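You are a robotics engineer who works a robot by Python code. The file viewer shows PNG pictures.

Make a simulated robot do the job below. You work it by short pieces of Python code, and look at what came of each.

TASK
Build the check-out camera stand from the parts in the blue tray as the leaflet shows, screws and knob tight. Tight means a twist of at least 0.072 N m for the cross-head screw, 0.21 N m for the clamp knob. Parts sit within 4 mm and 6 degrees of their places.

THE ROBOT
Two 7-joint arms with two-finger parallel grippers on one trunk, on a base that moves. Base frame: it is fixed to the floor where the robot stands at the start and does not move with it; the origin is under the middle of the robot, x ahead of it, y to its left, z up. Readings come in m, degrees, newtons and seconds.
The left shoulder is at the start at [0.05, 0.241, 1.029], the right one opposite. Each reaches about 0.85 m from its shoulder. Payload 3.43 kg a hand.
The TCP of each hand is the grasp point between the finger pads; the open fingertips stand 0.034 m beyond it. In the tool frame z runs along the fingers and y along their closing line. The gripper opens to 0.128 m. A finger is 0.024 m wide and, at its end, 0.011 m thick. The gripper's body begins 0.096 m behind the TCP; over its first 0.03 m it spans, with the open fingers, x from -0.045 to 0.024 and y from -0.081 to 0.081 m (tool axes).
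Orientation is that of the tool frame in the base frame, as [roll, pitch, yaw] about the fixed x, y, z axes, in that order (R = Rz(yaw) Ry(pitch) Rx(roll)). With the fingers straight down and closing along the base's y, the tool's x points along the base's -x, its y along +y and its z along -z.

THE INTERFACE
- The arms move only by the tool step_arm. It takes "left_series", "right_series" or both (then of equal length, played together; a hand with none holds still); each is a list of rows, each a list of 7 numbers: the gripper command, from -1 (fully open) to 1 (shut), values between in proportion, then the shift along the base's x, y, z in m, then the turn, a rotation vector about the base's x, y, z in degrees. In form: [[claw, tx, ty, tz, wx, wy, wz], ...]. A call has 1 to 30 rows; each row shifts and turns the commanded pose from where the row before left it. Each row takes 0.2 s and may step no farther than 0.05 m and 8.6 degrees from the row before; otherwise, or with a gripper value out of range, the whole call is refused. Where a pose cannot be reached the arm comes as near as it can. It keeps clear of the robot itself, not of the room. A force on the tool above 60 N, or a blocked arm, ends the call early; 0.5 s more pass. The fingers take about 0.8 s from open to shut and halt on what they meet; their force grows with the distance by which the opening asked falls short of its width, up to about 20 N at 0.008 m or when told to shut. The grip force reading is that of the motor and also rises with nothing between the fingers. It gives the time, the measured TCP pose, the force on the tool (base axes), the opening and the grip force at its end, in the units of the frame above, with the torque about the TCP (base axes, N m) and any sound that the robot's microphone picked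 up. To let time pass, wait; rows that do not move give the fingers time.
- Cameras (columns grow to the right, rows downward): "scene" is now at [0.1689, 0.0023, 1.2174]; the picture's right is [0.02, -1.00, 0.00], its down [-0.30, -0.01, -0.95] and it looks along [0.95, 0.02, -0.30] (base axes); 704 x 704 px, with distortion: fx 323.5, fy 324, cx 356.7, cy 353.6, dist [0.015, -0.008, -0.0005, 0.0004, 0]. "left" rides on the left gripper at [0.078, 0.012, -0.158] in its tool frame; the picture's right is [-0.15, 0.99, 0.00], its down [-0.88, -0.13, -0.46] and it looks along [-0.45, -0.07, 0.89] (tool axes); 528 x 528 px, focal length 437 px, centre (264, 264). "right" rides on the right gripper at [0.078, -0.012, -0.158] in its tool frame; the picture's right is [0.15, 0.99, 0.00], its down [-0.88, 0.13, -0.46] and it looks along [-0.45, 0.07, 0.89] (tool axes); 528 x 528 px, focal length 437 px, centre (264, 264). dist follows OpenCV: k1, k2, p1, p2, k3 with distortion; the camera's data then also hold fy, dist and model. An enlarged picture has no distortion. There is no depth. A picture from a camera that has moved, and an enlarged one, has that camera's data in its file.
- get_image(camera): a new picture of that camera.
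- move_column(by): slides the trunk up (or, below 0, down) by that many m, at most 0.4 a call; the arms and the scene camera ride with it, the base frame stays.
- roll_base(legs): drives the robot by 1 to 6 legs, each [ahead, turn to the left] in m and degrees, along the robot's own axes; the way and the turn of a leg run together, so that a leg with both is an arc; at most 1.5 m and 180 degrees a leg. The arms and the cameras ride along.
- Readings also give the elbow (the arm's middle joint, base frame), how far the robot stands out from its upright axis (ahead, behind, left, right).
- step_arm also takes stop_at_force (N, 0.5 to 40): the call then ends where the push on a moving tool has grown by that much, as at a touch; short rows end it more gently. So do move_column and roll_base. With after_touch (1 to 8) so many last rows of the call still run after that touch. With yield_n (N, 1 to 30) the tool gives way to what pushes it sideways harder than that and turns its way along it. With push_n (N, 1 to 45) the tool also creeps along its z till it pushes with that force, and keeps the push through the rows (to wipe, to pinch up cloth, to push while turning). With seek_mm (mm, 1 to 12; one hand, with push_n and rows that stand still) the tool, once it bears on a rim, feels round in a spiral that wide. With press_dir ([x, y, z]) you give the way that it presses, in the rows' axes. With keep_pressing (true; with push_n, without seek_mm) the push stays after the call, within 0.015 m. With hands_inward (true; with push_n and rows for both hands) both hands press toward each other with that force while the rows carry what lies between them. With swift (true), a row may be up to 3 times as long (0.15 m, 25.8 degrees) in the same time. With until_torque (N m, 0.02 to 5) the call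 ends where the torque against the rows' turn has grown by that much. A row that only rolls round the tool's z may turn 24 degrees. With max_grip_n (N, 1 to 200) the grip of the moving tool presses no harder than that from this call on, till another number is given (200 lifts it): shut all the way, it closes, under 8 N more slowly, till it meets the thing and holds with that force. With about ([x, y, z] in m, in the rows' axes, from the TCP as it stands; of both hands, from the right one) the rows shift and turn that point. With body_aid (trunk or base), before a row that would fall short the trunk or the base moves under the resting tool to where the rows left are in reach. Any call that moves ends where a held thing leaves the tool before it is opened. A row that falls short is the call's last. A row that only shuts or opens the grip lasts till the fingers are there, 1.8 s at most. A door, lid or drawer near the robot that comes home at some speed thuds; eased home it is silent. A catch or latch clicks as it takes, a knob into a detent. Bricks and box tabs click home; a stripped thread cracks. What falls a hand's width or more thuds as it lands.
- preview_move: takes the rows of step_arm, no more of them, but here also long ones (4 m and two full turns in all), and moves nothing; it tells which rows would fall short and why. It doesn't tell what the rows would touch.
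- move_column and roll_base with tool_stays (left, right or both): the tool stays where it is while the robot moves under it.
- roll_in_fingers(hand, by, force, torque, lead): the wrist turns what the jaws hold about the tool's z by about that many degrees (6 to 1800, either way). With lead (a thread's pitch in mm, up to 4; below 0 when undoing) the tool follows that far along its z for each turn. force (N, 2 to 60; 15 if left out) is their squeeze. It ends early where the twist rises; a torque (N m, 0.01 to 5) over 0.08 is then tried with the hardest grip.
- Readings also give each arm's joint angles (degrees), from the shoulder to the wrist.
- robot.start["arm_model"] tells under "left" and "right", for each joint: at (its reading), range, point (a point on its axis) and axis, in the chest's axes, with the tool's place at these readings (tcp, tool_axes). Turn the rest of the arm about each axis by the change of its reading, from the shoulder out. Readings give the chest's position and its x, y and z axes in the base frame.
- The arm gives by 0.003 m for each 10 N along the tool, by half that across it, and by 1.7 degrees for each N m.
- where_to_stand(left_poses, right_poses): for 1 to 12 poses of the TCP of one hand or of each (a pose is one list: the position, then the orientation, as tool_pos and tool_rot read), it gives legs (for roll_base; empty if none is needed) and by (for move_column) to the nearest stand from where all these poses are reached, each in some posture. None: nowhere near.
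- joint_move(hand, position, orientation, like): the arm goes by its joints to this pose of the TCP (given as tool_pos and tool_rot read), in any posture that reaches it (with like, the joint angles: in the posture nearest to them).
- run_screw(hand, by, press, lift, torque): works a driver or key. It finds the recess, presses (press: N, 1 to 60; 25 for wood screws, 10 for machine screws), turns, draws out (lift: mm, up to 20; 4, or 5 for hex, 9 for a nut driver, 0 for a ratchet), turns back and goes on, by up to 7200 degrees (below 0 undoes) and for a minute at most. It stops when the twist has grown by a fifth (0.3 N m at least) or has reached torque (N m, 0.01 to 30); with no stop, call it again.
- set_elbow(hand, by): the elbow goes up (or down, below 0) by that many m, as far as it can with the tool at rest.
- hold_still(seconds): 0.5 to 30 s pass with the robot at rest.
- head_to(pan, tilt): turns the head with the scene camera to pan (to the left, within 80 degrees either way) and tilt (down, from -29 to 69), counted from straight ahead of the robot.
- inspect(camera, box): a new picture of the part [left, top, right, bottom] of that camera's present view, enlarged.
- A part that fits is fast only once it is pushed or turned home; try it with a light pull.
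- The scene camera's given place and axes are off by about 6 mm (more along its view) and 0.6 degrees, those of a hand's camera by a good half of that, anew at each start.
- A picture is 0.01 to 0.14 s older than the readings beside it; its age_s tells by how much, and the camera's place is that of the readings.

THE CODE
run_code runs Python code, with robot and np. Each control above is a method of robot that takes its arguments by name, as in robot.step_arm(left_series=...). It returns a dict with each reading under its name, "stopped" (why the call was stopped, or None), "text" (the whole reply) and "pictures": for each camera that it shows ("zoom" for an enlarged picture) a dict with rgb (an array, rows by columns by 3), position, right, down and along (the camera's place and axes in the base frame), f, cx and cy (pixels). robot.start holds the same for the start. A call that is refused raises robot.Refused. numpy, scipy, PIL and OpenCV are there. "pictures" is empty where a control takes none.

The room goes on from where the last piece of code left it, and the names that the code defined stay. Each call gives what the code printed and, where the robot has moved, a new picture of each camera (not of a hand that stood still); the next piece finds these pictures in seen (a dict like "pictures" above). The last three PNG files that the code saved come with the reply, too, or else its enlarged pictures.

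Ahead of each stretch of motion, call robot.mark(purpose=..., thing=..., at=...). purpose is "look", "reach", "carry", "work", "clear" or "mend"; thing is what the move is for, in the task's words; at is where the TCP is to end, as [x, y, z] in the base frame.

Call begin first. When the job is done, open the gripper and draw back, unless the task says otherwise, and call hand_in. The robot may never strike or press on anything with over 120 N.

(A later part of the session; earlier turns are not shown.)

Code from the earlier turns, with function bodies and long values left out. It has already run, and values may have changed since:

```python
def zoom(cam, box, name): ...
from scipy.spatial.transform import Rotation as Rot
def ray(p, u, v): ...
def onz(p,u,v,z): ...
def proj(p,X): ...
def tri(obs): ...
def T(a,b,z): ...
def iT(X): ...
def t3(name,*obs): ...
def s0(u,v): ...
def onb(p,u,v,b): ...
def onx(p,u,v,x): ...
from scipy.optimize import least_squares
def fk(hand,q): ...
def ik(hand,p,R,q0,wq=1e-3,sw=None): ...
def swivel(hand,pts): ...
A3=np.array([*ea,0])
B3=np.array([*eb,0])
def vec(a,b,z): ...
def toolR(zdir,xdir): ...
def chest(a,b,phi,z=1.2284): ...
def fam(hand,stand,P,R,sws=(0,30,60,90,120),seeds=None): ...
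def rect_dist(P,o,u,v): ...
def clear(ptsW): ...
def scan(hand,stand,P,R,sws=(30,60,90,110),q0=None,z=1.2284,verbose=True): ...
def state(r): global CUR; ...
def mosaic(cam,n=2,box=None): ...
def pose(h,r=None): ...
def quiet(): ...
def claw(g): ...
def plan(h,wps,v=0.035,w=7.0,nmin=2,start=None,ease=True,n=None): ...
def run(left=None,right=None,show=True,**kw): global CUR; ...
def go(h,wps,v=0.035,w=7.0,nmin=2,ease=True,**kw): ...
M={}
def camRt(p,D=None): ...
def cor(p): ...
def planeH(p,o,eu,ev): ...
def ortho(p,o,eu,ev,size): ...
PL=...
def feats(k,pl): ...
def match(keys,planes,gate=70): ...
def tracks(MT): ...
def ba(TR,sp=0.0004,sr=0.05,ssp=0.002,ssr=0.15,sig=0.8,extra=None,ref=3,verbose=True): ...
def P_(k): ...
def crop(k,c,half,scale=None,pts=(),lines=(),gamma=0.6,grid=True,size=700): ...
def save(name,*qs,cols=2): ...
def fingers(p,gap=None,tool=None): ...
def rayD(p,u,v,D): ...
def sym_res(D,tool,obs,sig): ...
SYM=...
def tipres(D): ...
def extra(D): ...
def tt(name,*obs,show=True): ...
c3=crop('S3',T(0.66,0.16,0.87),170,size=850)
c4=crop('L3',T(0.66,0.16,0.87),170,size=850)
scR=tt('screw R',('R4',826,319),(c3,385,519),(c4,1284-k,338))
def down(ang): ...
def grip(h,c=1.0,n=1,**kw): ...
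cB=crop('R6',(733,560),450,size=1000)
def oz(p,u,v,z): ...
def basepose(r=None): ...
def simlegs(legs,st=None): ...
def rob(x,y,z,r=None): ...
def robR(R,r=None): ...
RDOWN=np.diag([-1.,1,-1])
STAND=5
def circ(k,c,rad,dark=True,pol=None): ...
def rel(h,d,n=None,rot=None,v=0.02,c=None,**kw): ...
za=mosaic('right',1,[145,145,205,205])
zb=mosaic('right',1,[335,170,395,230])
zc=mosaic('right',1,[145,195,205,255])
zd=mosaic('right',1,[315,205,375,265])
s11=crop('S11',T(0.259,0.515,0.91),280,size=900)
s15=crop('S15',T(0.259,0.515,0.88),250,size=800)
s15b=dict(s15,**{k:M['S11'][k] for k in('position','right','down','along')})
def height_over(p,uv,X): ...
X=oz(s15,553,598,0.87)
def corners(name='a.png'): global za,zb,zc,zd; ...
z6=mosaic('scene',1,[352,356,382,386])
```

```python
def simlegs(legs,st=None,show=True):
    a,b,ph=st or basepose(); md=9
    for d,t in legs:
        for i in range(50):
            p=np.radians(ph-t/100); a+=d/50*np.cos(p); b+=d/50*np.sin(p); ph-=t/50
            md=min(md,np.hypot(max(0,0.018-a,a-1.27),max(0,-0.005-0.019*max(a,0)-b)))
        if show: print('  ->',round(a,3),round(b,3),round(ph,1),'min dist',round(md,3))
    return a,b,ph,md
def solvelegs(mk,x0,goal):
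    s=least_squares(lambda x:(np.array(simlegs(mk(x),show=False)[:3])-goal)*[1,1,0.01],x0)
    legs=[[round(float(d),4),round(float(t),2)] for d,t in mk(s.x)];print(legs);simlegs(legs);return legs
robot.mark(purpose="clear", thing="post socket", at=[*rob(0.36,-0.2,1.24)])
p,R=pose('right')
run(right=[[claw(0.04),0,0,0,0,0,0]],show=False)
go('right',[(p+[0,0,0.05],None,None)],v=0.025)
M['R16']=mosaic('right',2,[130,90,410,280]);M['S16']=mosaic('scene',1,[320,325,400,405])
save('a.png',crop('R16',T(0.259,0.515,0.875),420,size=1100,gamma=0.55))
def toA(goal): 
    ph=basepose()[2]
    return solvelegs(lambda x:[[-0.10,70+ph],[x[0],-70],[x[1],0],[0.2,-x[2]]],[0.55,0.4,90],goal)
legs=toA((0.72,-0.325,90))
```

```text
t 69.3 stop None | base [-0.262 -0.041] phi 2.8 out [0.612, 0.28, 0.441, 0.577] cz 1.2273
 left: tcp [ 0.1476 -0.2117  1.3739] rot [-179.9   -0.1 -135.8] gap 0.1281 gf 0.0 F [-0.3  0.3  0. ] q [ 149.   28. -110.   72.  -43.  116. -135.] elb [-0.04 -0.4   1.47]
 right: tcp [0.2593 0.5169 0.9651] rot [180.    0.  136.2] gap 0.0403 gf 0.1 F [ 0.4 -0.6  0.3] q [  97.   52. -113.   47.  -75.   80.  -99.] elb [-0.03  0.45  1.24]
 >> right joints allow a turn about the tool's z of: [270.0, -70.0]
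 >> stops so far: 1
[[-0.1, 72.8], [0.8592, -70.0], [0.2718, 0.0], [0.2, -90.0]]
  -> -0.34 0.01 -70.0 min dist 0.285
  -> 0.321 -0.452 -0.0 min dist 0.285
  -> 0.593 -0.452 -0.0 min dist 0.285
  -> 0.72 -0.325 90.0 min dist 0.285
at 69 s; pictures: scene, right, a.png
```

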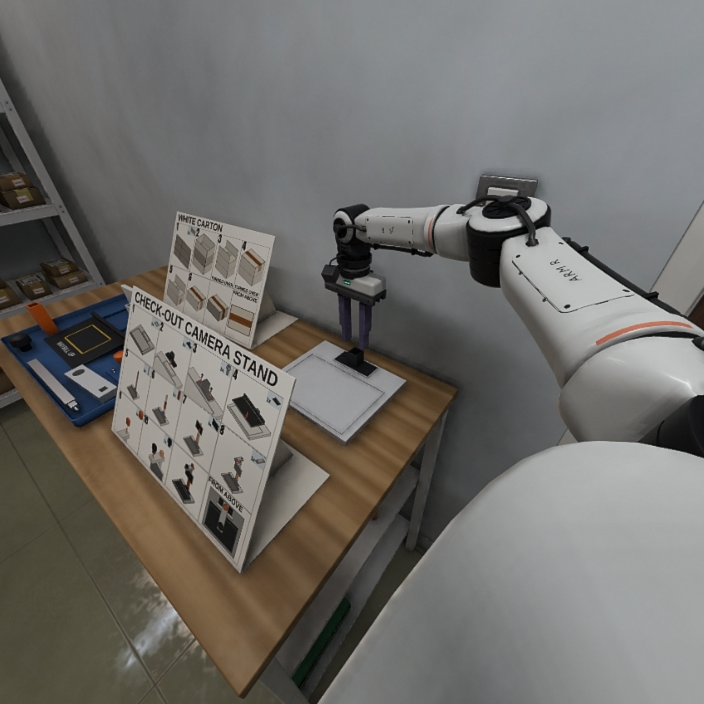

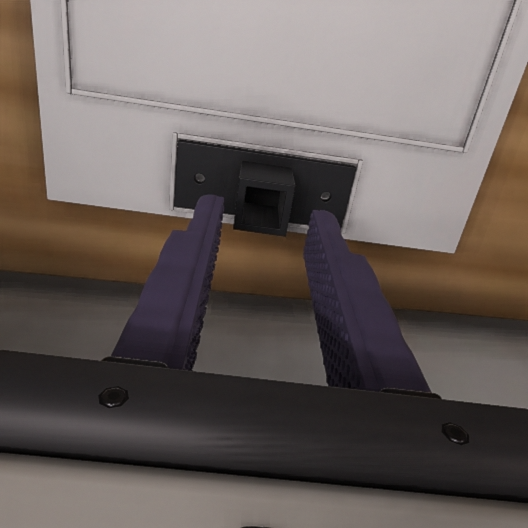

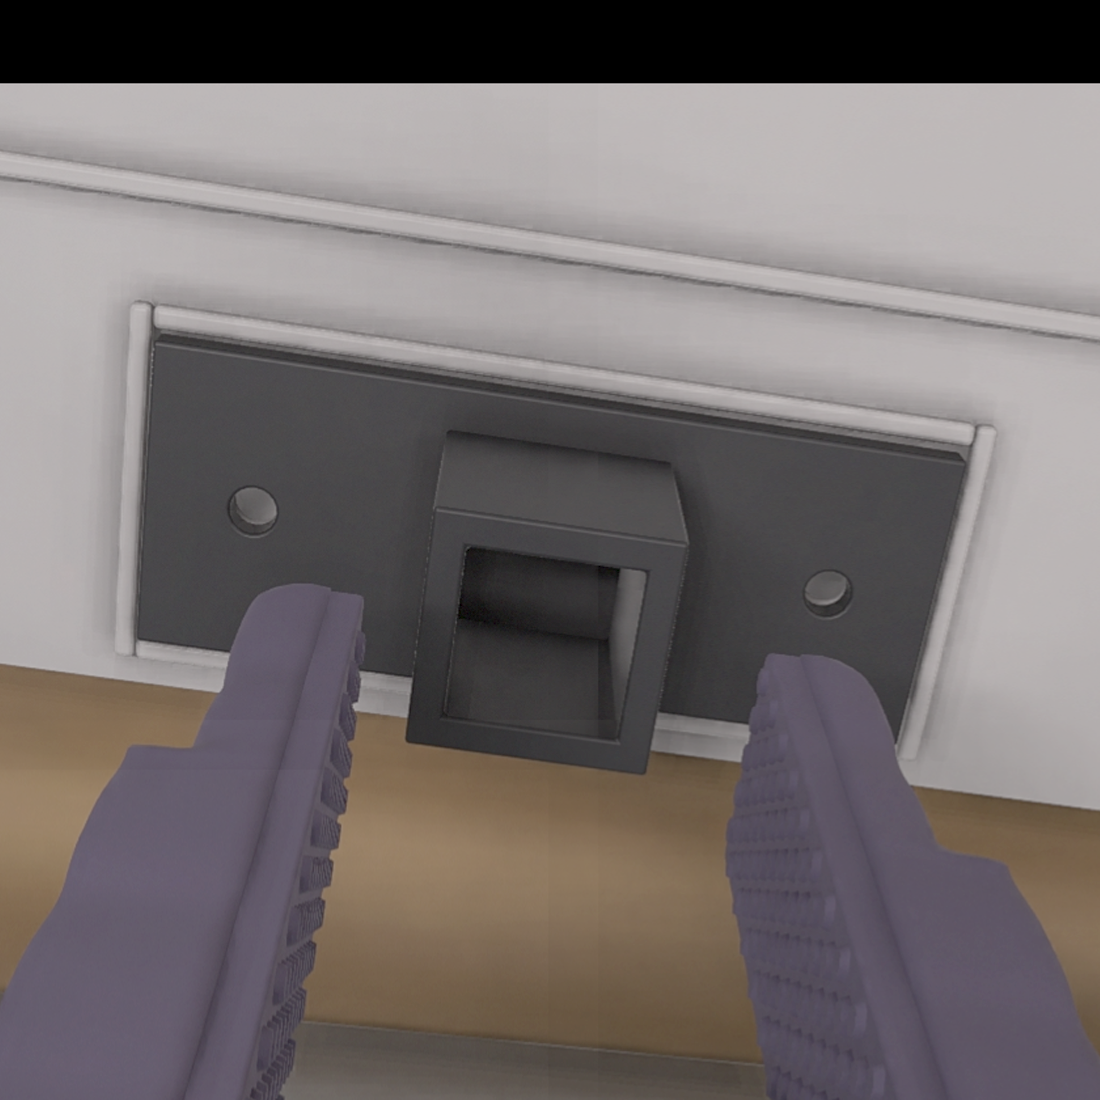

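```python
def toA(goal): 
    ph=basepose()[2]
    return solvelegs(lambda x:[[-0.10,80+ph],[x[0],-80],[x[1],0],[0.18,-x[2]]],[0.55,0.4,90],goal)
def drive(legs):
    global STAND
    r=state(robot.roll_base(legs=legs));STAND+=1
    if r['stopped']: raise RuntimeError(r['stopped'])
    return r
def fromB(c=None,z=1.24):
    r=go('right',[(T(0.25,0.46,1.13),down(-5),c),(T(0.20,0.33,z-0.02),down(-45),None),(rob(0.37,-0.2,z),robR(RDOWN),None)],v=0.04,w=8)
    if r['stopped']: raise RuntimeError(r['stopped'])
fromB(claw(0.022))
robot.mark(purpose="reach", thing="cross-head screw", at=[*T(0.6665,0.1425,0.896)])
drive(toA((0.74,-0.325,90)))
state(robot.head_to(pan=0,tilt=52))
```

```text
t 73.2 stop None | base [-0.262 -0.041] phi 2.8 out [0.445, 0.28, 0.441, 0.509] cz 1.227
 left: tcp [ 0.1476 -0.2117  1.3739] rot [-179.9   -0.1 -135.8] gap 0.1281 gf 0.0 F [ 0.9 -0.2  0.1] q [ 149.   28. -110.   72.  -43.  116. -135.] elb [-0.04 -0.4   1.47]
 right: tcp [0.098  0.1772 1.2417] rot [-179.7    0.3 -135.7] gap 0.0223 gf 0.0 F [ 0.7  0.  -0.2] q [ 133.   45.  -96.  104.  -54.  106. -117.] elb [-0.06  0.42  1.39]
 >> right joints allow a turn about the tool's z of: [310.0, -60.0]
 >> stops so far: 1
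[[-0.1, 82.8], [0.7695, -80.0], [0.4164, 0.0], [0.18, -90.0]]
  -> -0.334 0.016 -80.0 min dist 0.285
  -> 0.209 -0.44 -0.0 min dist 0.285
  -> 0.625 -0.44 -0.0 min dist 0.285
  -> 0.74 -0.325 90.0 min dist 0.285
t 87.1 stop None | base [ 0.737 -0.352] phi 87.2 out [0.445, 0.28, 0.441, 0.51] cz 1.2279
 left: tcp [0.9463 0.034  1.3729] rot [-179.9    0.   139.5] gap 0.1281 gf 0.0 F [-1.  -0.3 -0.1] q [ 149.   28. -110.   72.  -44.  116. -135.] elb [ 1.12 -0.17  1.46]
 right: tcp [0.5561 0.0237 1.2407] rot [180.    0.  139.6] gap 0.0223 gf 0.0 F [ 0.9 -0.2 -0.7] q [ 133.   45.  -96.  104.  -54.  106. -118.] elb [ 0.3  -0.11  1.38]
 >> stops so far: 1
 >> cut short: leg 2
t 88.7 stop None | base [ 0.737 -0.352] phi 87.3 out [0.445, 0.28, 0.441, 0.51] cz 1.2279
 left: tcp [0.9464 0.0339 1.3729] rot [-179.9    0.   139.5] gap 0.1281 gf 0.0 F [-0.4  0.3  0.8] q [ 149.   28. -110.   72.  -44.  116. -135.] elb [ 1.12 -0.17  1.46]
 right: tcp [0.5563 0.0234 1.2409] rot [180.    0.  139.6] gap 0.0223 gf 0.0 F [-0.9 -0.2  0.4] q [ 133.   45.  -96.  104.  -54.  106. -118.] elb [ 0.3  -0.11  1.38]
 >> stops so far: 1
at 89 s; pictures: scene, right, left
```

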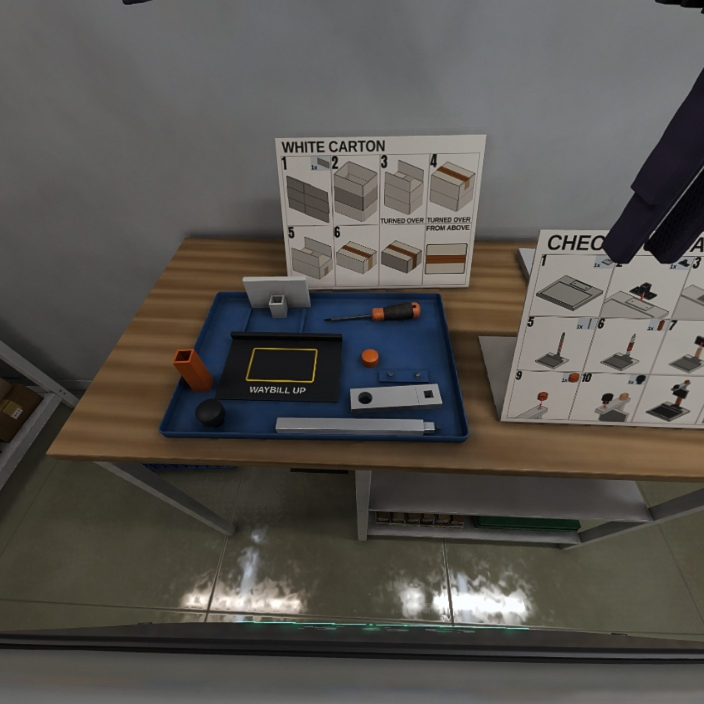

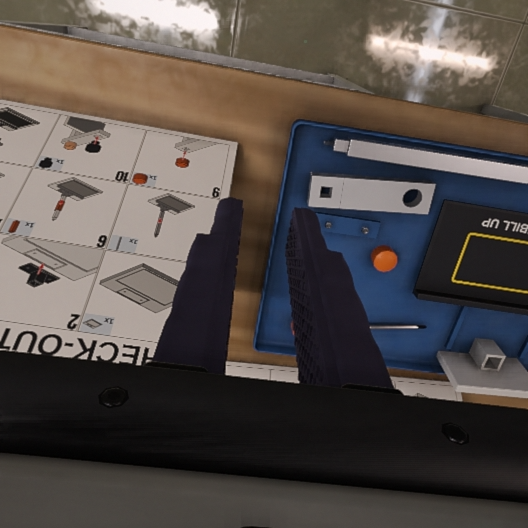

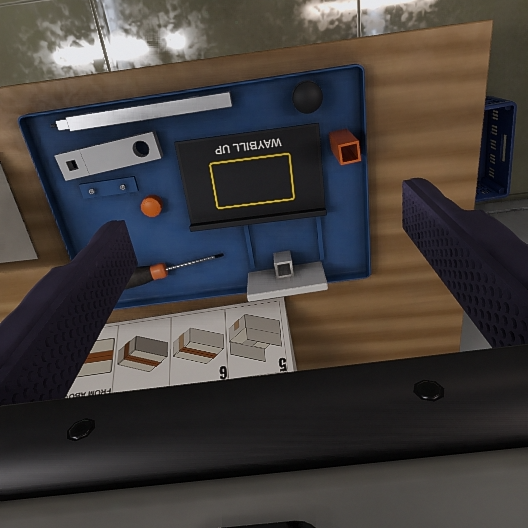

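```python
M['L17']=mosaic('left',3,[0,0,528,352]);M['R17']=mosaic('right',3,[0,0,528,352]);M['S17']=mosaic('scene',4,[150,120,704,450])
go('right',[(T(0.655,0.125,1.05),down(0),claw(0.018)),(T(0.6665,0.1425,0.925),None,None)],v=0.04)
M['R18']=mosaic('right',3,[0,0,528,352]);M['S18']=mosaic('scene',2,[370,330,460,420])
zr=mosaic('right',1,[225,165,305,245])
save('a.png',crop(zr,(264,264),264,size=700,gamma=0.6,pts=[scR]),crop('S18',scR,200,size=700,gamma=0.6,pts=[scR]))
```

```text
t 91.5 stop None | base [ 0.737 -0.352] phi 87.3 out [0.537, 0.28, 0.442, 0.408] cz 1.2281
 left: tcp [0.9464 0.034  1.3729] rot [-179.9    0.   139.5] gap 0.1281 gf 0.1 F [-0.1  0.1 -0.1] q [ 149.   28. -110.   72.  -44.  115. -134.] elb [ 1.12 -0.17  1.47]
 right: tcp [0.6658 0.1409 0.9239] rot [-179.9    0.1  137. ] gap 0.0183 gf 0.0 F [-0.8 -0.6 -0.5] q [  97.   22. -113.   87.  -82.   70. -115.] elb [0.42 0.   1.26]
 >> right joints allow a turn about the tool's z of: [300.0, -50.0]
 >> stops so far: 1
at 91 s; pictures: scene, right, a.png
```

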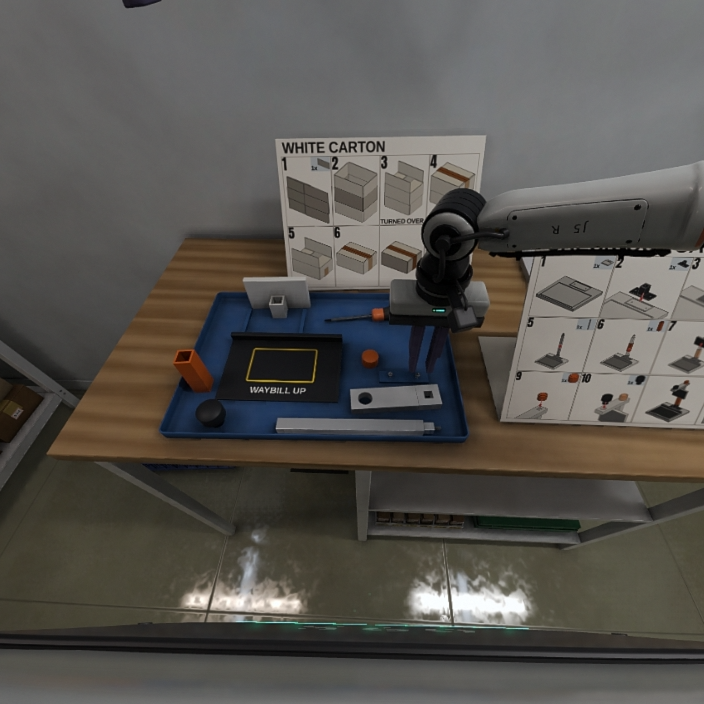

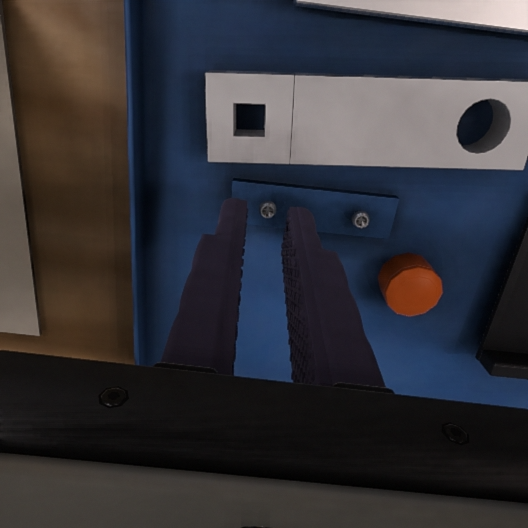

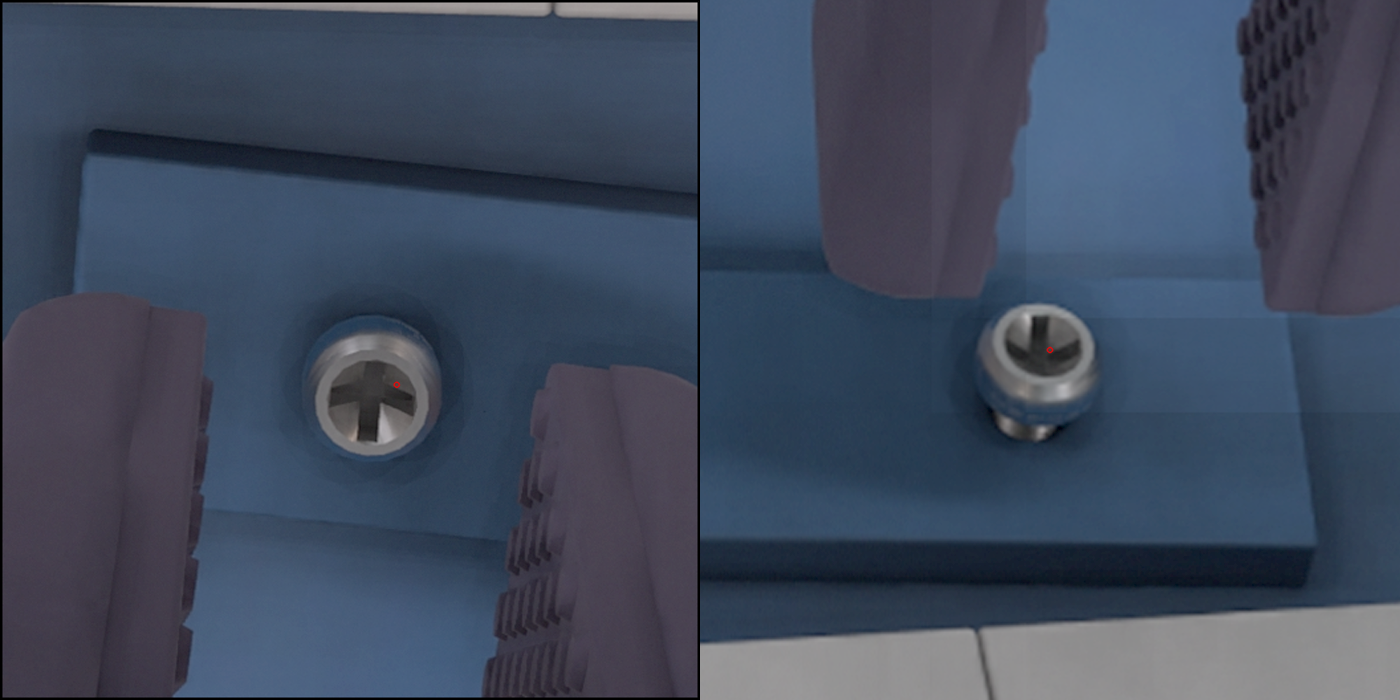

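```python
def givenRt(p):
    R=np.column_stack([p['right'],p['down'],p['along']]).astype(float);U,_,V=np.linalg.svd(R);return U@V,np.array(p['position'],float)
MOUNT={}
def fitmount():
    for h in('left','right'):
        seen_=set();Rs=[];ts=[]
        for k,p in M.items():
            if p['cam']==h and 'tool' in p:
                key=tuple(np.round(p['position'],2))
                if key in seen_: continue
                seen_.add(key);t,R=p['tool'];Rc,tc=givenRt(p);Rs.append(R.T@Rc);ts.append(R.T@(tc-t))
        MOUNT[h]=(Rot.from_matrix(Rs).mean().as_matrix(),np.mean(ts,0));print(h,len(ts),MOUNT[h][1],np.std(ts,0),MOUNT[h][0].T.round(3).tolist())
fitmount()
def toolcam(p):
    Rc,tc=givenRt(p);Rm,tm=MOUNT[p['cam']];R=Rc@Rm.T;return tc-R@tm,R
for k in('S17','S18','R17','R18','L17'):M[k]['stand']=6
keys=['S3','L3','R3','R4','R5','R7','R9','S6','S17','L17','R17','R18','S18','zS_a','zS_b','zS_c','zL_a','zL_b','zR_a','L2','R2']
MT=match(keys,list(PL),gate=15)
TR=tracks(MT);print(len(TR))
czr=crop(zr,(264,264),264,size=700);cs18=crop('S18',scR,200,size=700)
M['zr18']=czr;czr['stand']=6;M['cs18']=cs18;M['cB']=cB;M['cS']=cS=crop('S6',T(0.67,0.23,0.88),450,size=1000);M['c3']=c3;M['c4']=c4
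TR.append([('zr18',372,403,0.3),('cs18',343,342,0.3),('R4',826,319),('cB',610,320),('cS',518,904),('c3',385,519),('c4',434,338)])
tl=toolcam(M['R4'])
SYM[0]=(tl,*SYM[0][1:]);SYM[1]=(tl,*SYM[1][1:]);SYM[2]=(toolcam(M['L3']),*SYM[2][1:])
D,X=ba(TR,extra=extra,sp=0.0005,sr=0.07);DEL=D
print(iT(X[-1]));quiet()
```

```text
left 2 [ 0.0768  0.0101 -0.157 ] [0.001  0.0002 0.0001] [[-0.147, 0.989, -0.002], [-0.88, -0.132, -0.455], [-0.451, -0.066, 0.89]]
right 11 [ 0.0766 -0.0123 -0.1591] [0.0009 0.0008 0.0007] [[0.147, 0.989, -0.001], [-0.88, 0.131, -0.456], [-0.451, 0.068, 0.89]]
2089
scene t mm [-7.09 -0.63  8.17] +- [0.59 0.69 1.19] r deg [ 0.24  -1.157 -0.448] +- [0.069 0.064 0.094]
left t mm [-0.18  0.65  0.85] +- [1.23 1.22 1.25] r deg [-0.161  0.433 -0.037] +- [0.095 0.102 0.103]
right t mm [-0.53 -1.78  1.38] +- [0.21 0.41 1.1 ] r deg [-0.192  0.205 -0.021] +- [0.07  0.064 0.099]
  L17 244 med px 0.17 [-0.   0.2  0.3 -0.   0.2  0.5]
  L2 130 med px 0.27 [-0.2 -0.  -0.1  0.2  0.4 -0.5]
  L3 331 med px 0.12 [ 0.3 -0.2 -0.3 -0.1 -0.8  0.1]
  R17 481 med px 0.12 [-0.1  0.6  1.   0.7 -0.6 -0.5]
  R18 11 med px 1.15 [ 0.   0.5 -0.1  0.3 -0.   0.1]
  R2 135 med px 0.31 [ 0.4 -0.5  1.1 -1.  -0.6  0.9]
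  R3 615 med px 0.15 [ 0.2  0.8  1.4  0.8 -0.4 -0.2]
  R4 23 med px 0.29 [-0.2 -0.9 -0.3 -0.9  0.5 -0.4]
  R5 9 med px 0.26 [ 0.9 -0.3  0.4 -0.1 -0.5 -0.1]
  R7 4 med px 0.19 [-0.1 -0.  -0.1 -0.   0.1 -0. ]
  R9 518 med px 0.13 [ 0.   0.8 -2.3  0.6  1.1  1. ]
  S17 1272 med px 0.10 [ 0.2 -0.9 -0.7 -0.   0.2 -0.1]
  S18 11 med px 0.64 [-0.2 -0.2 -0.1 -0.3  0.3 -0.1]
  S3 1476 med px 0.10 [-0.8 -0.1  0.4  0.1  0.3 -0.3]
  S6 45 med px 0.24 [-0.5 -0.   0.  -0.2  0.5 -0.2]
  c3 1 med px 1.64 [-0.8 -0.1  0.4  0.1  0.3 -0.3]
  c4 1 med px 0.21 [ 0.3 -0.2 -0.3 -0.1 -0.8  0.1]
  cB 1 med px 1.36 [ 0.6  0.   0.1  0.  -0.3  0. ]
  cS 1 med px 1.80 [-0.5 -0.   0.  -0.2  0.5 -0.2]
  cs18 1 med px 4.65 [-0.2 -0.2 -0.1 -0.3  0.3 -0.1]
  zL_a 66 med px 0.30 [-0.2 -0.  -0.1  0.2  0.4 -0.5]
  zL_b 85 med px 0.22 [-0.2 -0.  -0.1  0.2  0.4 -0.5]
  zR_a 47 med px 0.37 [ 0.4 -0.5  1.1 -1.  -0.6  0.9]
  zS_a 655 med px 0.12 [-0.2  0.5 -0.8  0.7  0.1 -0.4]
  zS_b 60 med px 0.36 [-0.2  0.5 -0.8  0.7  0.1 -0.4]
  zS_c 143 med px 0.14 [-0.2  0.5 -0.8  0.7  0.1 -0.4]
  zr18 1 med px 6.10 [ 0.   0.5 -0.1  0.3 -0.   0.1]
 stand 2 [-0.5 -0.1  0.3 -0.1 -0.   0. ]
 stand 6 [-0.4  0.3  0.5  0.4  0.  -0.2]
[0.6672 0.1437 0.8648]
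at 91 s; pictures: q.png
```

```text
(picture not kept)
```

```python
def intool(p,u,v,dz):
    """offset (world axes) from the TCP of the point seen at u,v that lies dz above the TCP"""
    t,R=toolcam(p); return oz(p,u,v,t[2]+dz)-t
def tv(d): return np.array([d@A3,d@B3,d[2]])
print(iT(toolcam(czr)[0]))
for zh in(0.865,0.867,0.869): print(zh,tv(intool(czr,372,403,zh-0.9239)))
d=intool(czr,372,403,0.867-0.9239)
c=claw(0.018)
rows=[[c,d[0],d[1],-0.012,0,0,0],[c,0,0,-0.009,0,0,0]]+[[c,0,0,-0.002,0,0,0]]*8+[[c,0,0,0.0015,0,0,0]]
run(right=rows,stop_at_force=2.5,after_touch=1)
zr=mosaic('right',1,[225,185,305,265]);zs=mosaic('scene',1,[400,355,440,395])
save('a.png',crop(zr,(264,264),264,size=700,gamma=0.6),crop(zs,(352,352),352,size=700,gamma=0.6))
```

```text
[0.6647 0.1428 0.9249]
0.865 [ 0.0019  0.002  -0.0589]
0.867 [ 0.0017  0.0012 -0.0569]
0.869 [ 0.0016  0.0005 -0.0549]
t 94.8 stop None | base [ 0.737 -0.352] phi 87.3 out [0.539, 0.28, 0.442, 0.402] cz 1.2281
 left: tcp [0.9464 0.0339 1.3729] rot [-179.9    0.   139.5] gap 0.1281 gf 0.0 F [-0.5 -0.5  0.3] q [ 149.   28. -110.   72.  -44.  115. -134.] elb [ 1.12 -0.17  1.47]
 right: tcp [0.6667 0.1441 0.8944] rot [-179.9    0.1  137. ] gap 0.0183 gf 0.1 F [ 0.7 -0.9 -0.4] q [  94.   20. -114.   85.  -84.   68. -115.] elb [0.42 0.01 1.24]
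 >> right joints allow a turn about the tool's z of: [300.0, -50.0]
 >> a touch in row 9; it went on from row 11
 >> stops so far: 1
at 95 s; pictures: scene, right, a.png
```

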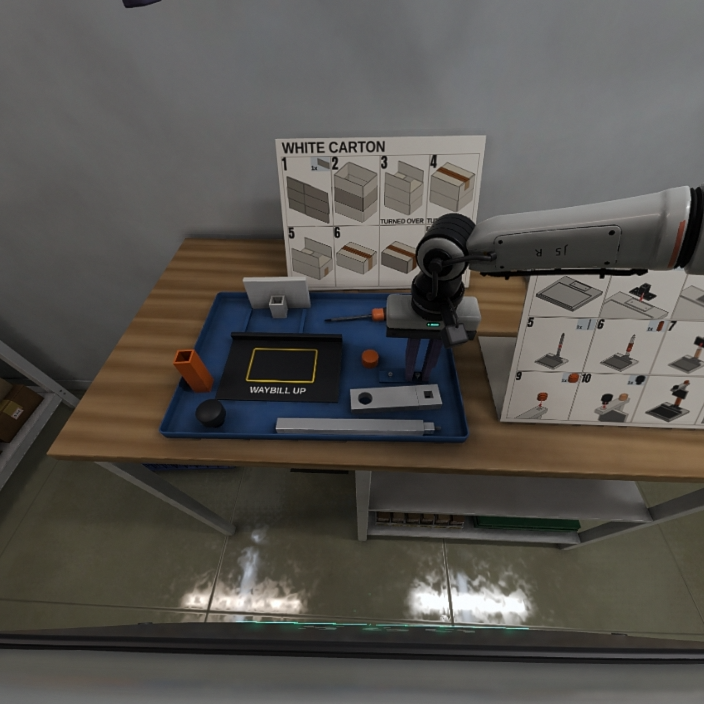

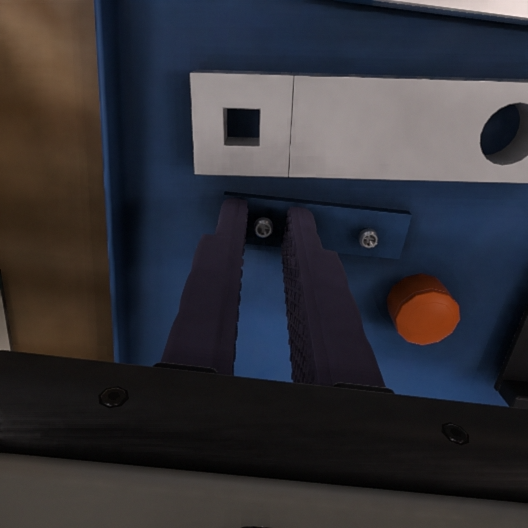

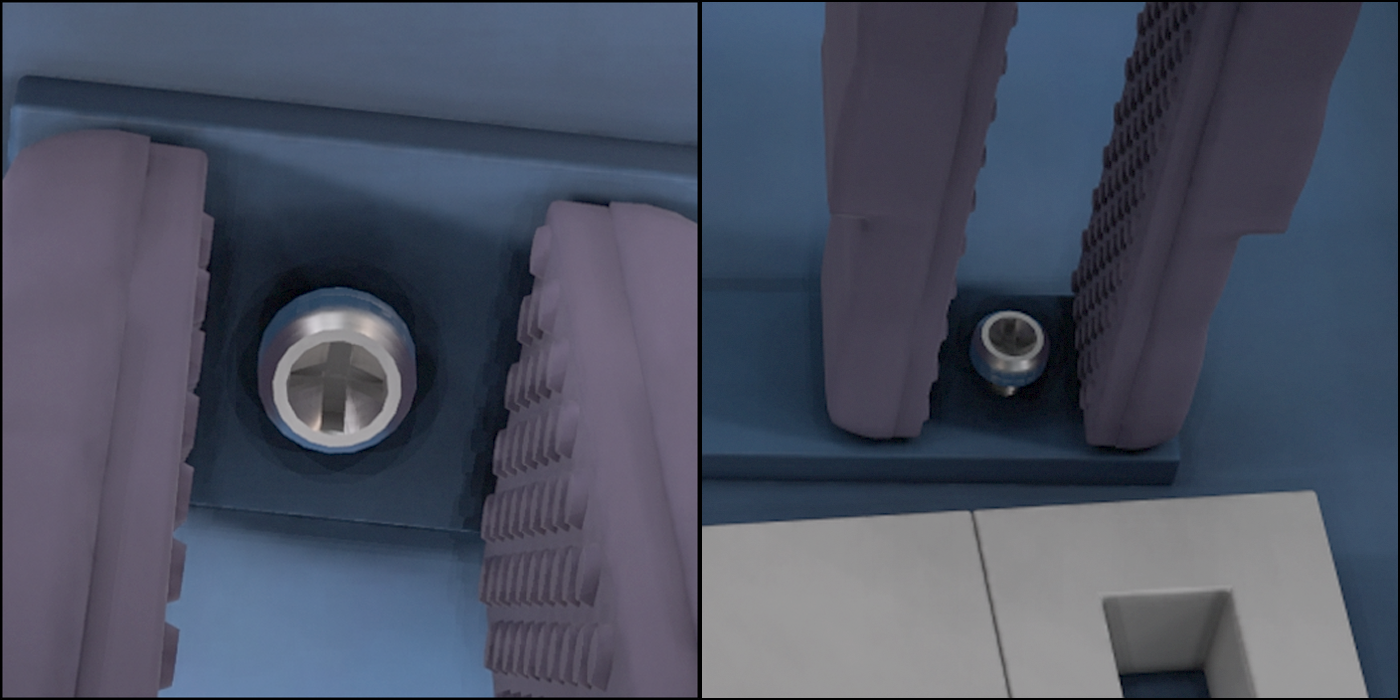

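```python
czr=crop(zr,(264,264),264,size=700)
d=intool(czr,337,388,0.8683-0.8944);print(tv(d))
run(right=[[claw(0.012),*vec(d@A3,0,0),0,0,0],[1,0,0,0,0,0,0]],show=False)
print(CUR['right_finger_gap'],CUR['right_grasp_force'])
zr1=mosaic('right',1,[225,185,305,265])
robot.mark(purpose="carry", thing="cross-head screw", at=[*T(0.2968,0.517,0.915)])
run(right=[[1,0,0,0.003,0,0,0],[1,0,0,0.006,0,0,0],[1,0,0,0.012,0,0,0],[1,0,0,0.015,0,0,0]])
zr=mosaic('right',1,[225,185,305,265]);zs=mosaic('scene',1,[403,348,443,388])
save('a.png',crop(zr,(264,264),264,size=700,gamma=0.6),crop(zs,(352,352),352,size=700,gamma=0.6))
```

```text
[-0.0009 -0.0013 -0.0261]
0.0083 19.7
t 97.0 stop None | base [ 0.737 -0.352] phi 87.3 out [0.539, 0.28, 0.442, 0.408] cz 1.2281
 left: tcp [0.9464 0.034  1.3729] rot [-179.9    0.   139.5] gap 0.1281 gf 0.1 F [-0.5  0.6  0.5] q [ 149.   28. -110.   72.  -44.  115. -134.] elb [ 1.12 -0.17  1.47]
 right: tcp [0.6673 0.1419 0.9299] rot [180.    0.1 137. ] gap 0.0083 gf 19.8 F [-0.7 -0.6  0.3] q [  97.   22. -112.   87.  -82.   72. -115.] elb [0.42 0.   1.26]
 >> right joints allow a turn about the tool's z of: [300.0, -50.0]
 >> stops so far: 1
at 97 s; pictures: scene, right, a.png
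```

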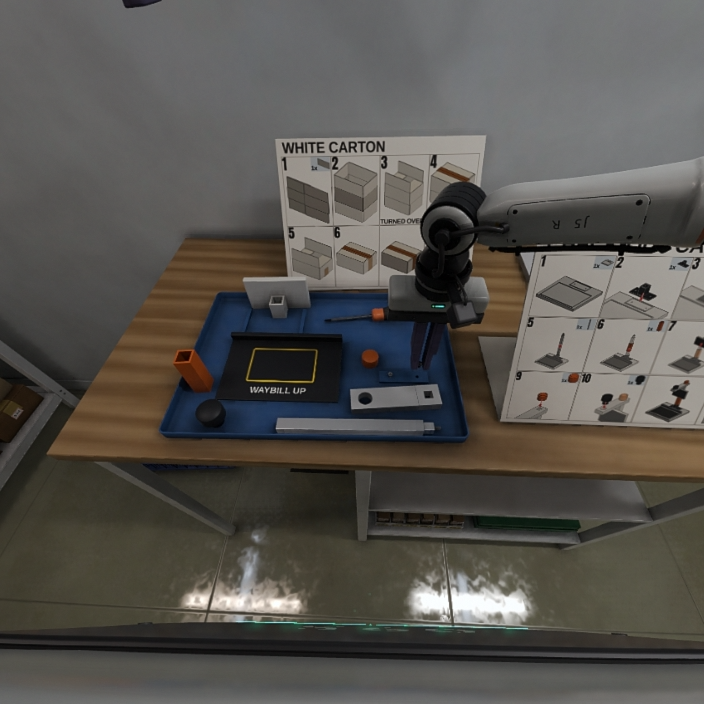

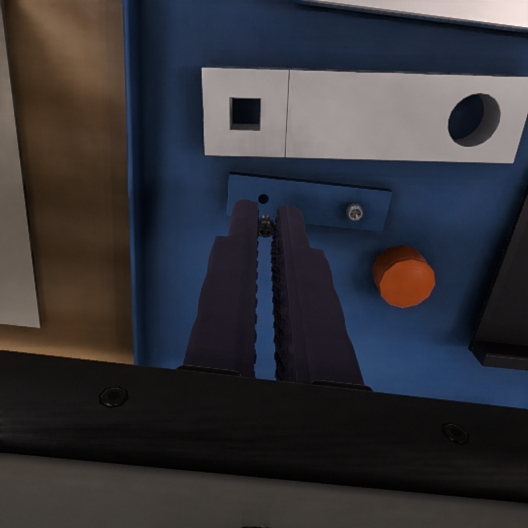

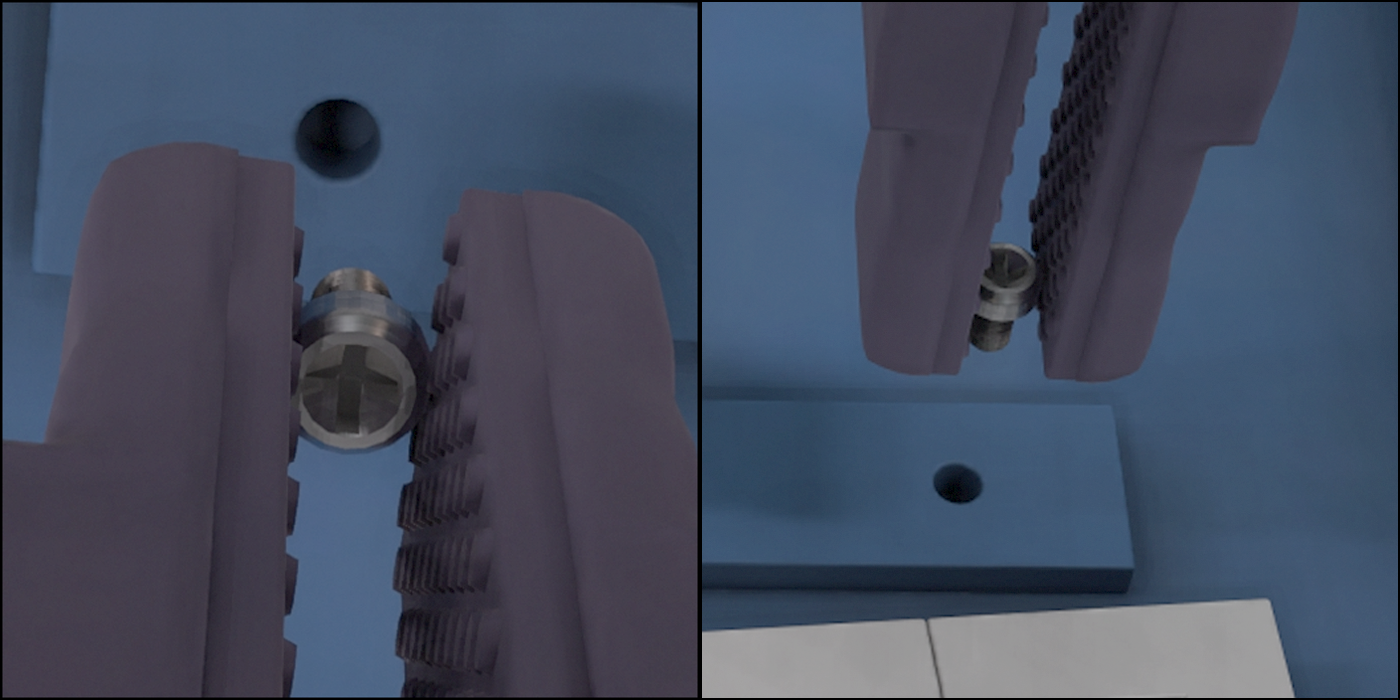

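```python
def chk(r):
    if r['stopped']: raise RuntimeError(r['stopped'])
    return r
def toB(goal=(-0.278,-0.02,-10)):
    ph=basepose()[2]
    pre=(goal[0]-0.075,goal[1]+0.04,-80)
    drive(solvelegs(lambda x:[[-0.18,ph],[-x[0],0],[-x[1],x[2]]],[0.4,0.7,80],pre))
    drive(solvelegs(lambda x:[[x[0],0],[x[1],-x[2]]],[-0.03,0.11,70],goal))
ZR_screw1=zr
chk(go('right',[(T(0.655,0.125,1.06),None,None),(rob(0.37,-0.2,1.24),robR(RDOWN),None)],v=0.04,show=False))
toB()
state(robot.head_to(pan=-58,tilt=38))
```

```text
[[-0.18, 87.3], [-0.3948, 0.0], [-0.8183, 80.0]]
  -> 0.619 -0.464 0.0 min dist 0.336
  -> 0.224 -0.464 0.0 min dist 0.336
  -> -0.353 0.02 -80.0 min dist 0.336
t 110.0 stop None | base [-0.353 -0.034] phi -78.8 out [0.445, 0.28, 0.442, 0.51] cz 1.2275
 left: tcp [-0.4584 -0.4591  1.3738] rot [180.   -0.1 -54.2] gap 0.1281 gf 0.1 F [-0.1 -0.3  0. ] q [ 149.   28. -109.   72.  -44.  116. -134.] elb [-0.67 -0.3   1.46]
 right: tcp [-0.079  -0.358   1.2414] rot [179.8   0.  -54. ] gap 0.0083 gf 20.3 F [ 0.2 -0.2  0.1] q [ 131.   45.  -94.  104.  -55.  106. -117.] elb [ 0.13 -0.17  1.38]
 >> stops so far: 1
 >> cut short: leg 3
[[-0.1102, 0.0], [0.143, -68.8]]
  -> -0.374 0.074 -78.8 min dist 0.372
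  -> -0.278 -0.02 -10.0 min dist 0.296
t 114.3 stop None | base [-0.27  -0.017] phi -9.5 out [0.444, 0.28, 0.442, 0.51] cz 1.2279
 left: tcp [ 0.0869 -0.2742  1.3727] rot [-180.     0.  -123.6] gap 0.1281 gf 0.0 F [ 0.6  0.4 -0.1] q [ 149.   28. -109.   72.  -44.  116. -134.] elb [-0.13 -0.42  1.46]
 right: tcp [0.1254 0.1177 1.2397] rot [ 179.9    0.  -123.5] gap 0.0083 gf 20.1 F [-0.4 -0.2  0.2] q [ 131.   45.  -94.  104.  -55.  106. -117.] elb [0.03 0.38 1.38]
 >> stops so far: 1
t 116.0 stop None | base [-0.27  -0.017] phi -9.5 out [0.445, 0.28, 0.442, 0.511] cz 1.2279
 left: tcp [ 0.088  -0.2739  1.373 ] rot [-180.     0.  -123.6] gap 0.1281 gf 0.0 F [ 0.1 -0.1  0.6] q [ 149.   28. -109.   72.  -44.  116. -134.] elb [-0.13 -0.42  1.46]
 right: tcp [0.1257 0.1179 1.2396] rot [ 179.8    0.  -123.5] gap 0.0083 gf 19.6 F [-0.6  0.1  0.1] q [ 131.   45.  -94.  104.  -55.  106. -117.] elb [0.03 0.38 1.38]
 >> stops so far: 1
at 116 s; pictures: scene, right, left
```

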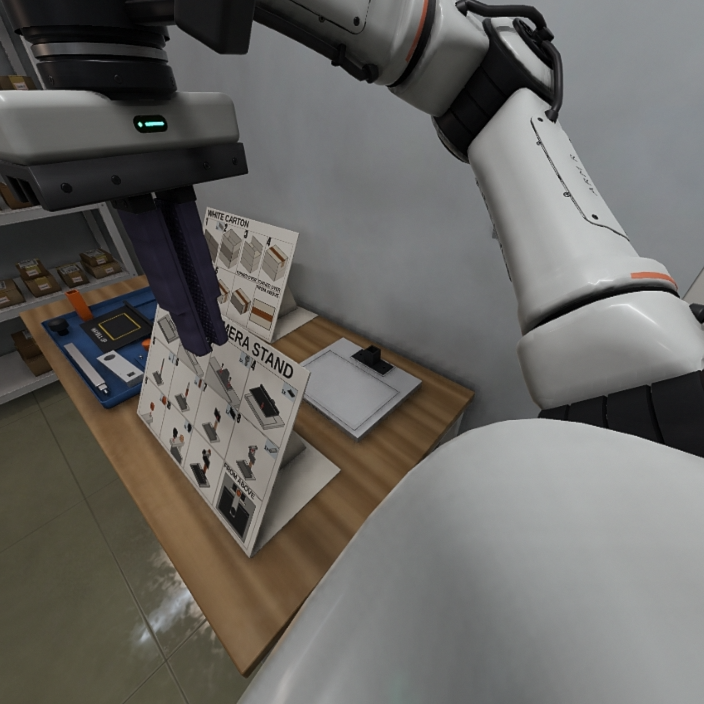

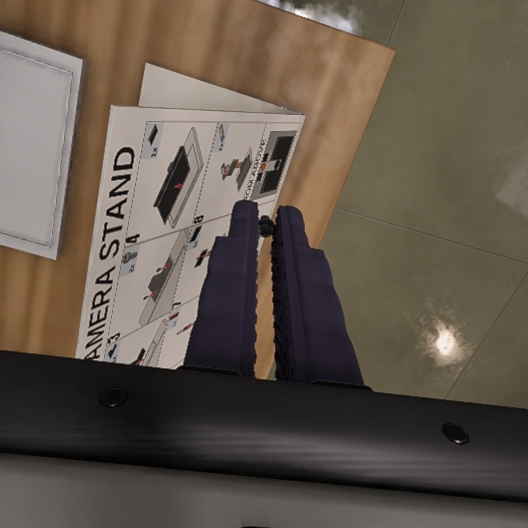

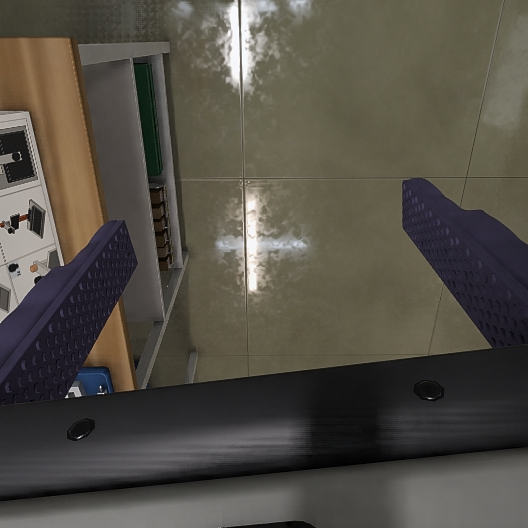

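```python
def intoB(P,R,z1=1.22,**kw):
    return chk(go('right',[(T(0.21,0.33,z1),down(-45),None),(np.array([*(P-vec(0.005,0.04,0))[:2],max(P[2]+0.06,1.08)]),R,None),(P+[0,0,0.03],None,None),(P,None,None)],v=0.04,w=8,**kw))
intoB(T(0.2968,0.518,0.925),down(0.6))
zr=mosaic('right',1,[225,175,305,255]);M['R19']=mosaic('right',2,[60,90,340,280])
def sz(X,half=18):
    p=robot.get_image(camera='scene')['pictures']['scene'];u=proj(cor(dict(p,cam='scene')),X)
    return mosaic('scene',1,[u[0]-half,u[1]-half,u[0]+half,u[1]+half])
zs=sz(T(0.2968,0.518,0.88))
czr=crop(zr,(264,264),264,size=800,gamma=0.45);czs=crop(zs,(352,352),352,size=800,gamma=0.5)
save('a.png',czr,czs)
```

```text
t 120.2 stop None | base [-0.27  -0.017] phi -9.5 out [0.543, 0.28, 0.442, 0.671] cz 1.2281
 left: tcp [ 0.088 -0.274  1.373] rot [-180.     0.  -123.6] gap 0.1281 gf 0.0 F [-1.3 -0.2 -0.7] q [ 149.   28. -109.   72.  -44.  116. -134.] elb [-0.13 -0.42  1.47]
 right: tcp [0.2971 0.5175 0.9258] rot [-180.     0.2  136.5] gap 0.0083 gf 20.4 F [ 0.7 -0.1  0.1] q [  94.   64. -116.   47.  -74.   75.  -99.] elb [0.01 0.45 1.23]
 >> right joints allow a turn about the tool's z of: [270.0, -70.0]
 >> stops so far: 1
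at 120 s; pictures: scene, right, a.png
```

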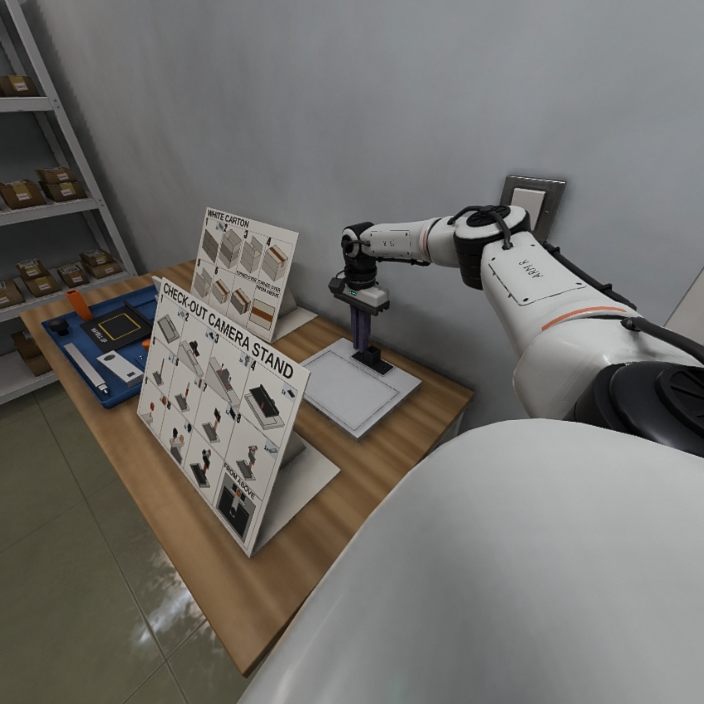

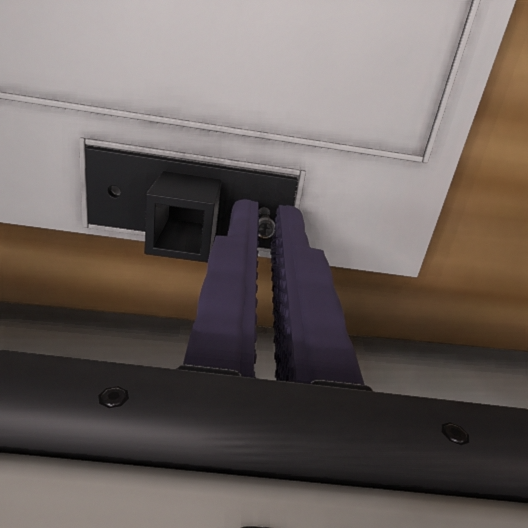

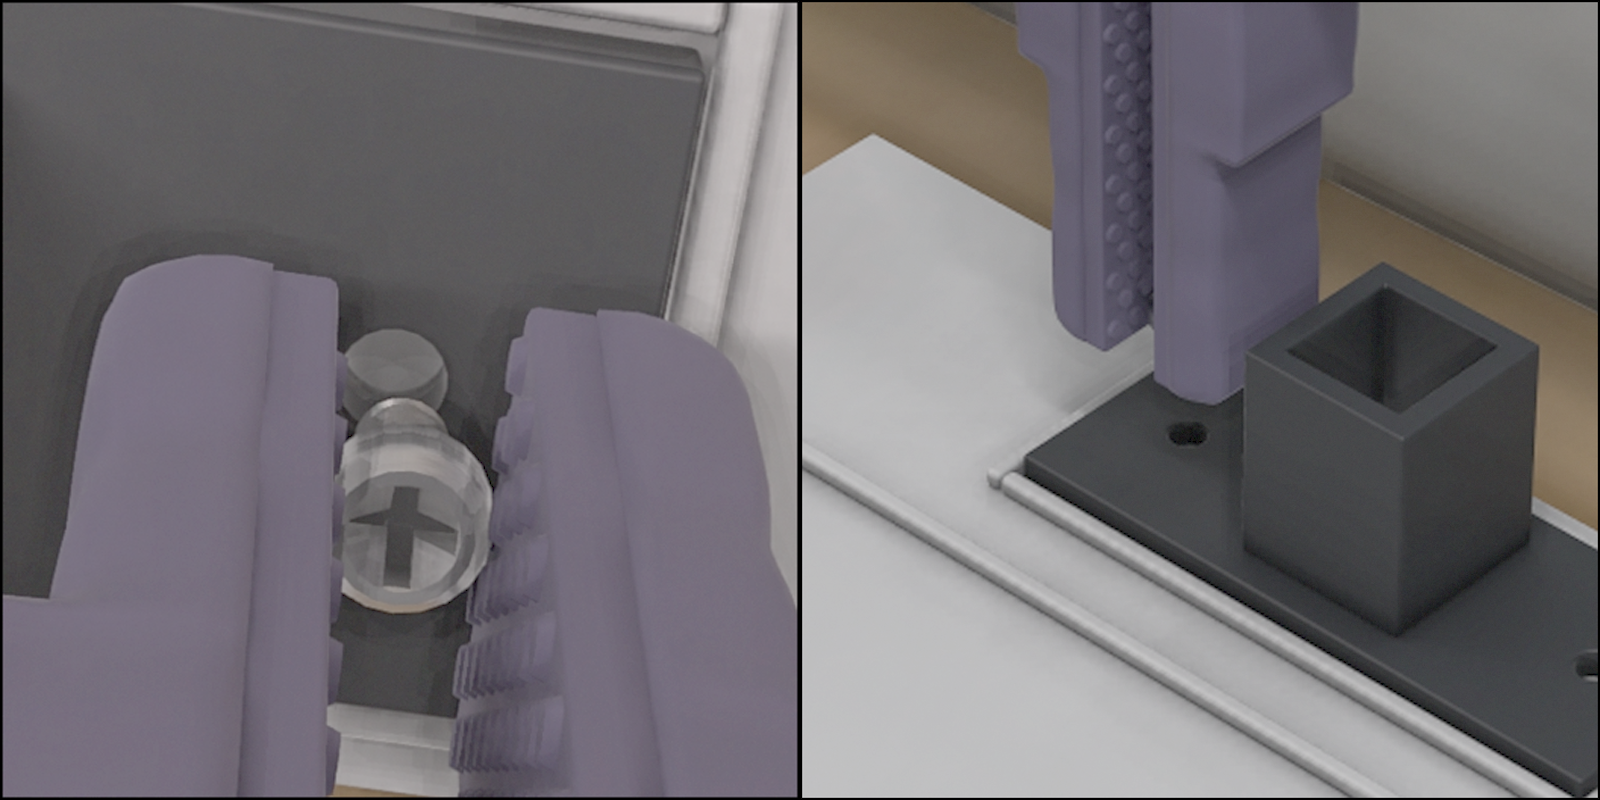

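```python
zt=CUR['right_tool_pos'][2]
hole=intool(czr,394,381,0.8724-zt);tip=intool(czr,402,441,-0.0405);head=intool(czr,405,535,-0.026)
print(tv(hole),tv(tip),tv(head))
c19=crop('R19',T(0.259,0.517,0.8724),420,size=1000,gamma=0.5)
print('near hole',tv(intool(dict(seen['right'],cam='right'),114.5,191,0.8724-zt)))
# width checks give the depth
print(np.linalg.norm(intool(dict(seen['right'],cam='right'),114.5,191,0.8724-zt)-hole))
quiet()
```

```text
[-0.0001  0.0011 -0.0534] [ 0.0001 -0.0006 -0.0405] [-0.     -0.0015 -0.026 ]
near hole [-0.0756 -0.0001 -0.0534]
0.07554368591950586
at 120 s; pictures: q.png
```

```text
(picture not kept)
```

```python
run(right=[[1,*vec(-0.0002,0.0021,-0.005),0,0,0],[1,0,0,-0.004,0,0,0],[1,0,0,-0.002,0,0,0]])
zr=mosaic('right',1,[225,175,305,255]);czr=crop(zr,(264,264),264,size=800,gamma=0.45)
zs=sz(T(0.2968,0.518,0.88));czs=crop(zs,(352,352),352,size=800,gamma=0.5)
save('a.png',czr,czs)
```

```text
t 121.1 stop None | base [-0.27  -0.017] phi -9.5 out [0.541, 0.28, 0.442, 0.673] cz 1.2281
 left: tcp [ 0.088  -0.2739  1.373 ] rot [-180.     0.  -123.6] gap 0.1281 gf 0.0 F [-0.6 -0.2 -0.2] q [ 149.   28. -109.   72.  -44.  116. -134.] elb [-0.13 -0.42  1.47]
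 right: tcp [0.2967 0.5189 0.9142] rot [-180.     0.2  136.5] gap 0.0083 gf 20.1 F [-0.2  0.8  0.8] q [  92.   63. -115.   46.  -73.   74. -100.] elb [0.02 0.45 1.22]
 >> right joints allow a turn about the tool's z of: [270.0, -70.0]
 >> stops so far: 1
at 121 s; pictures: scene, right, a.png
```

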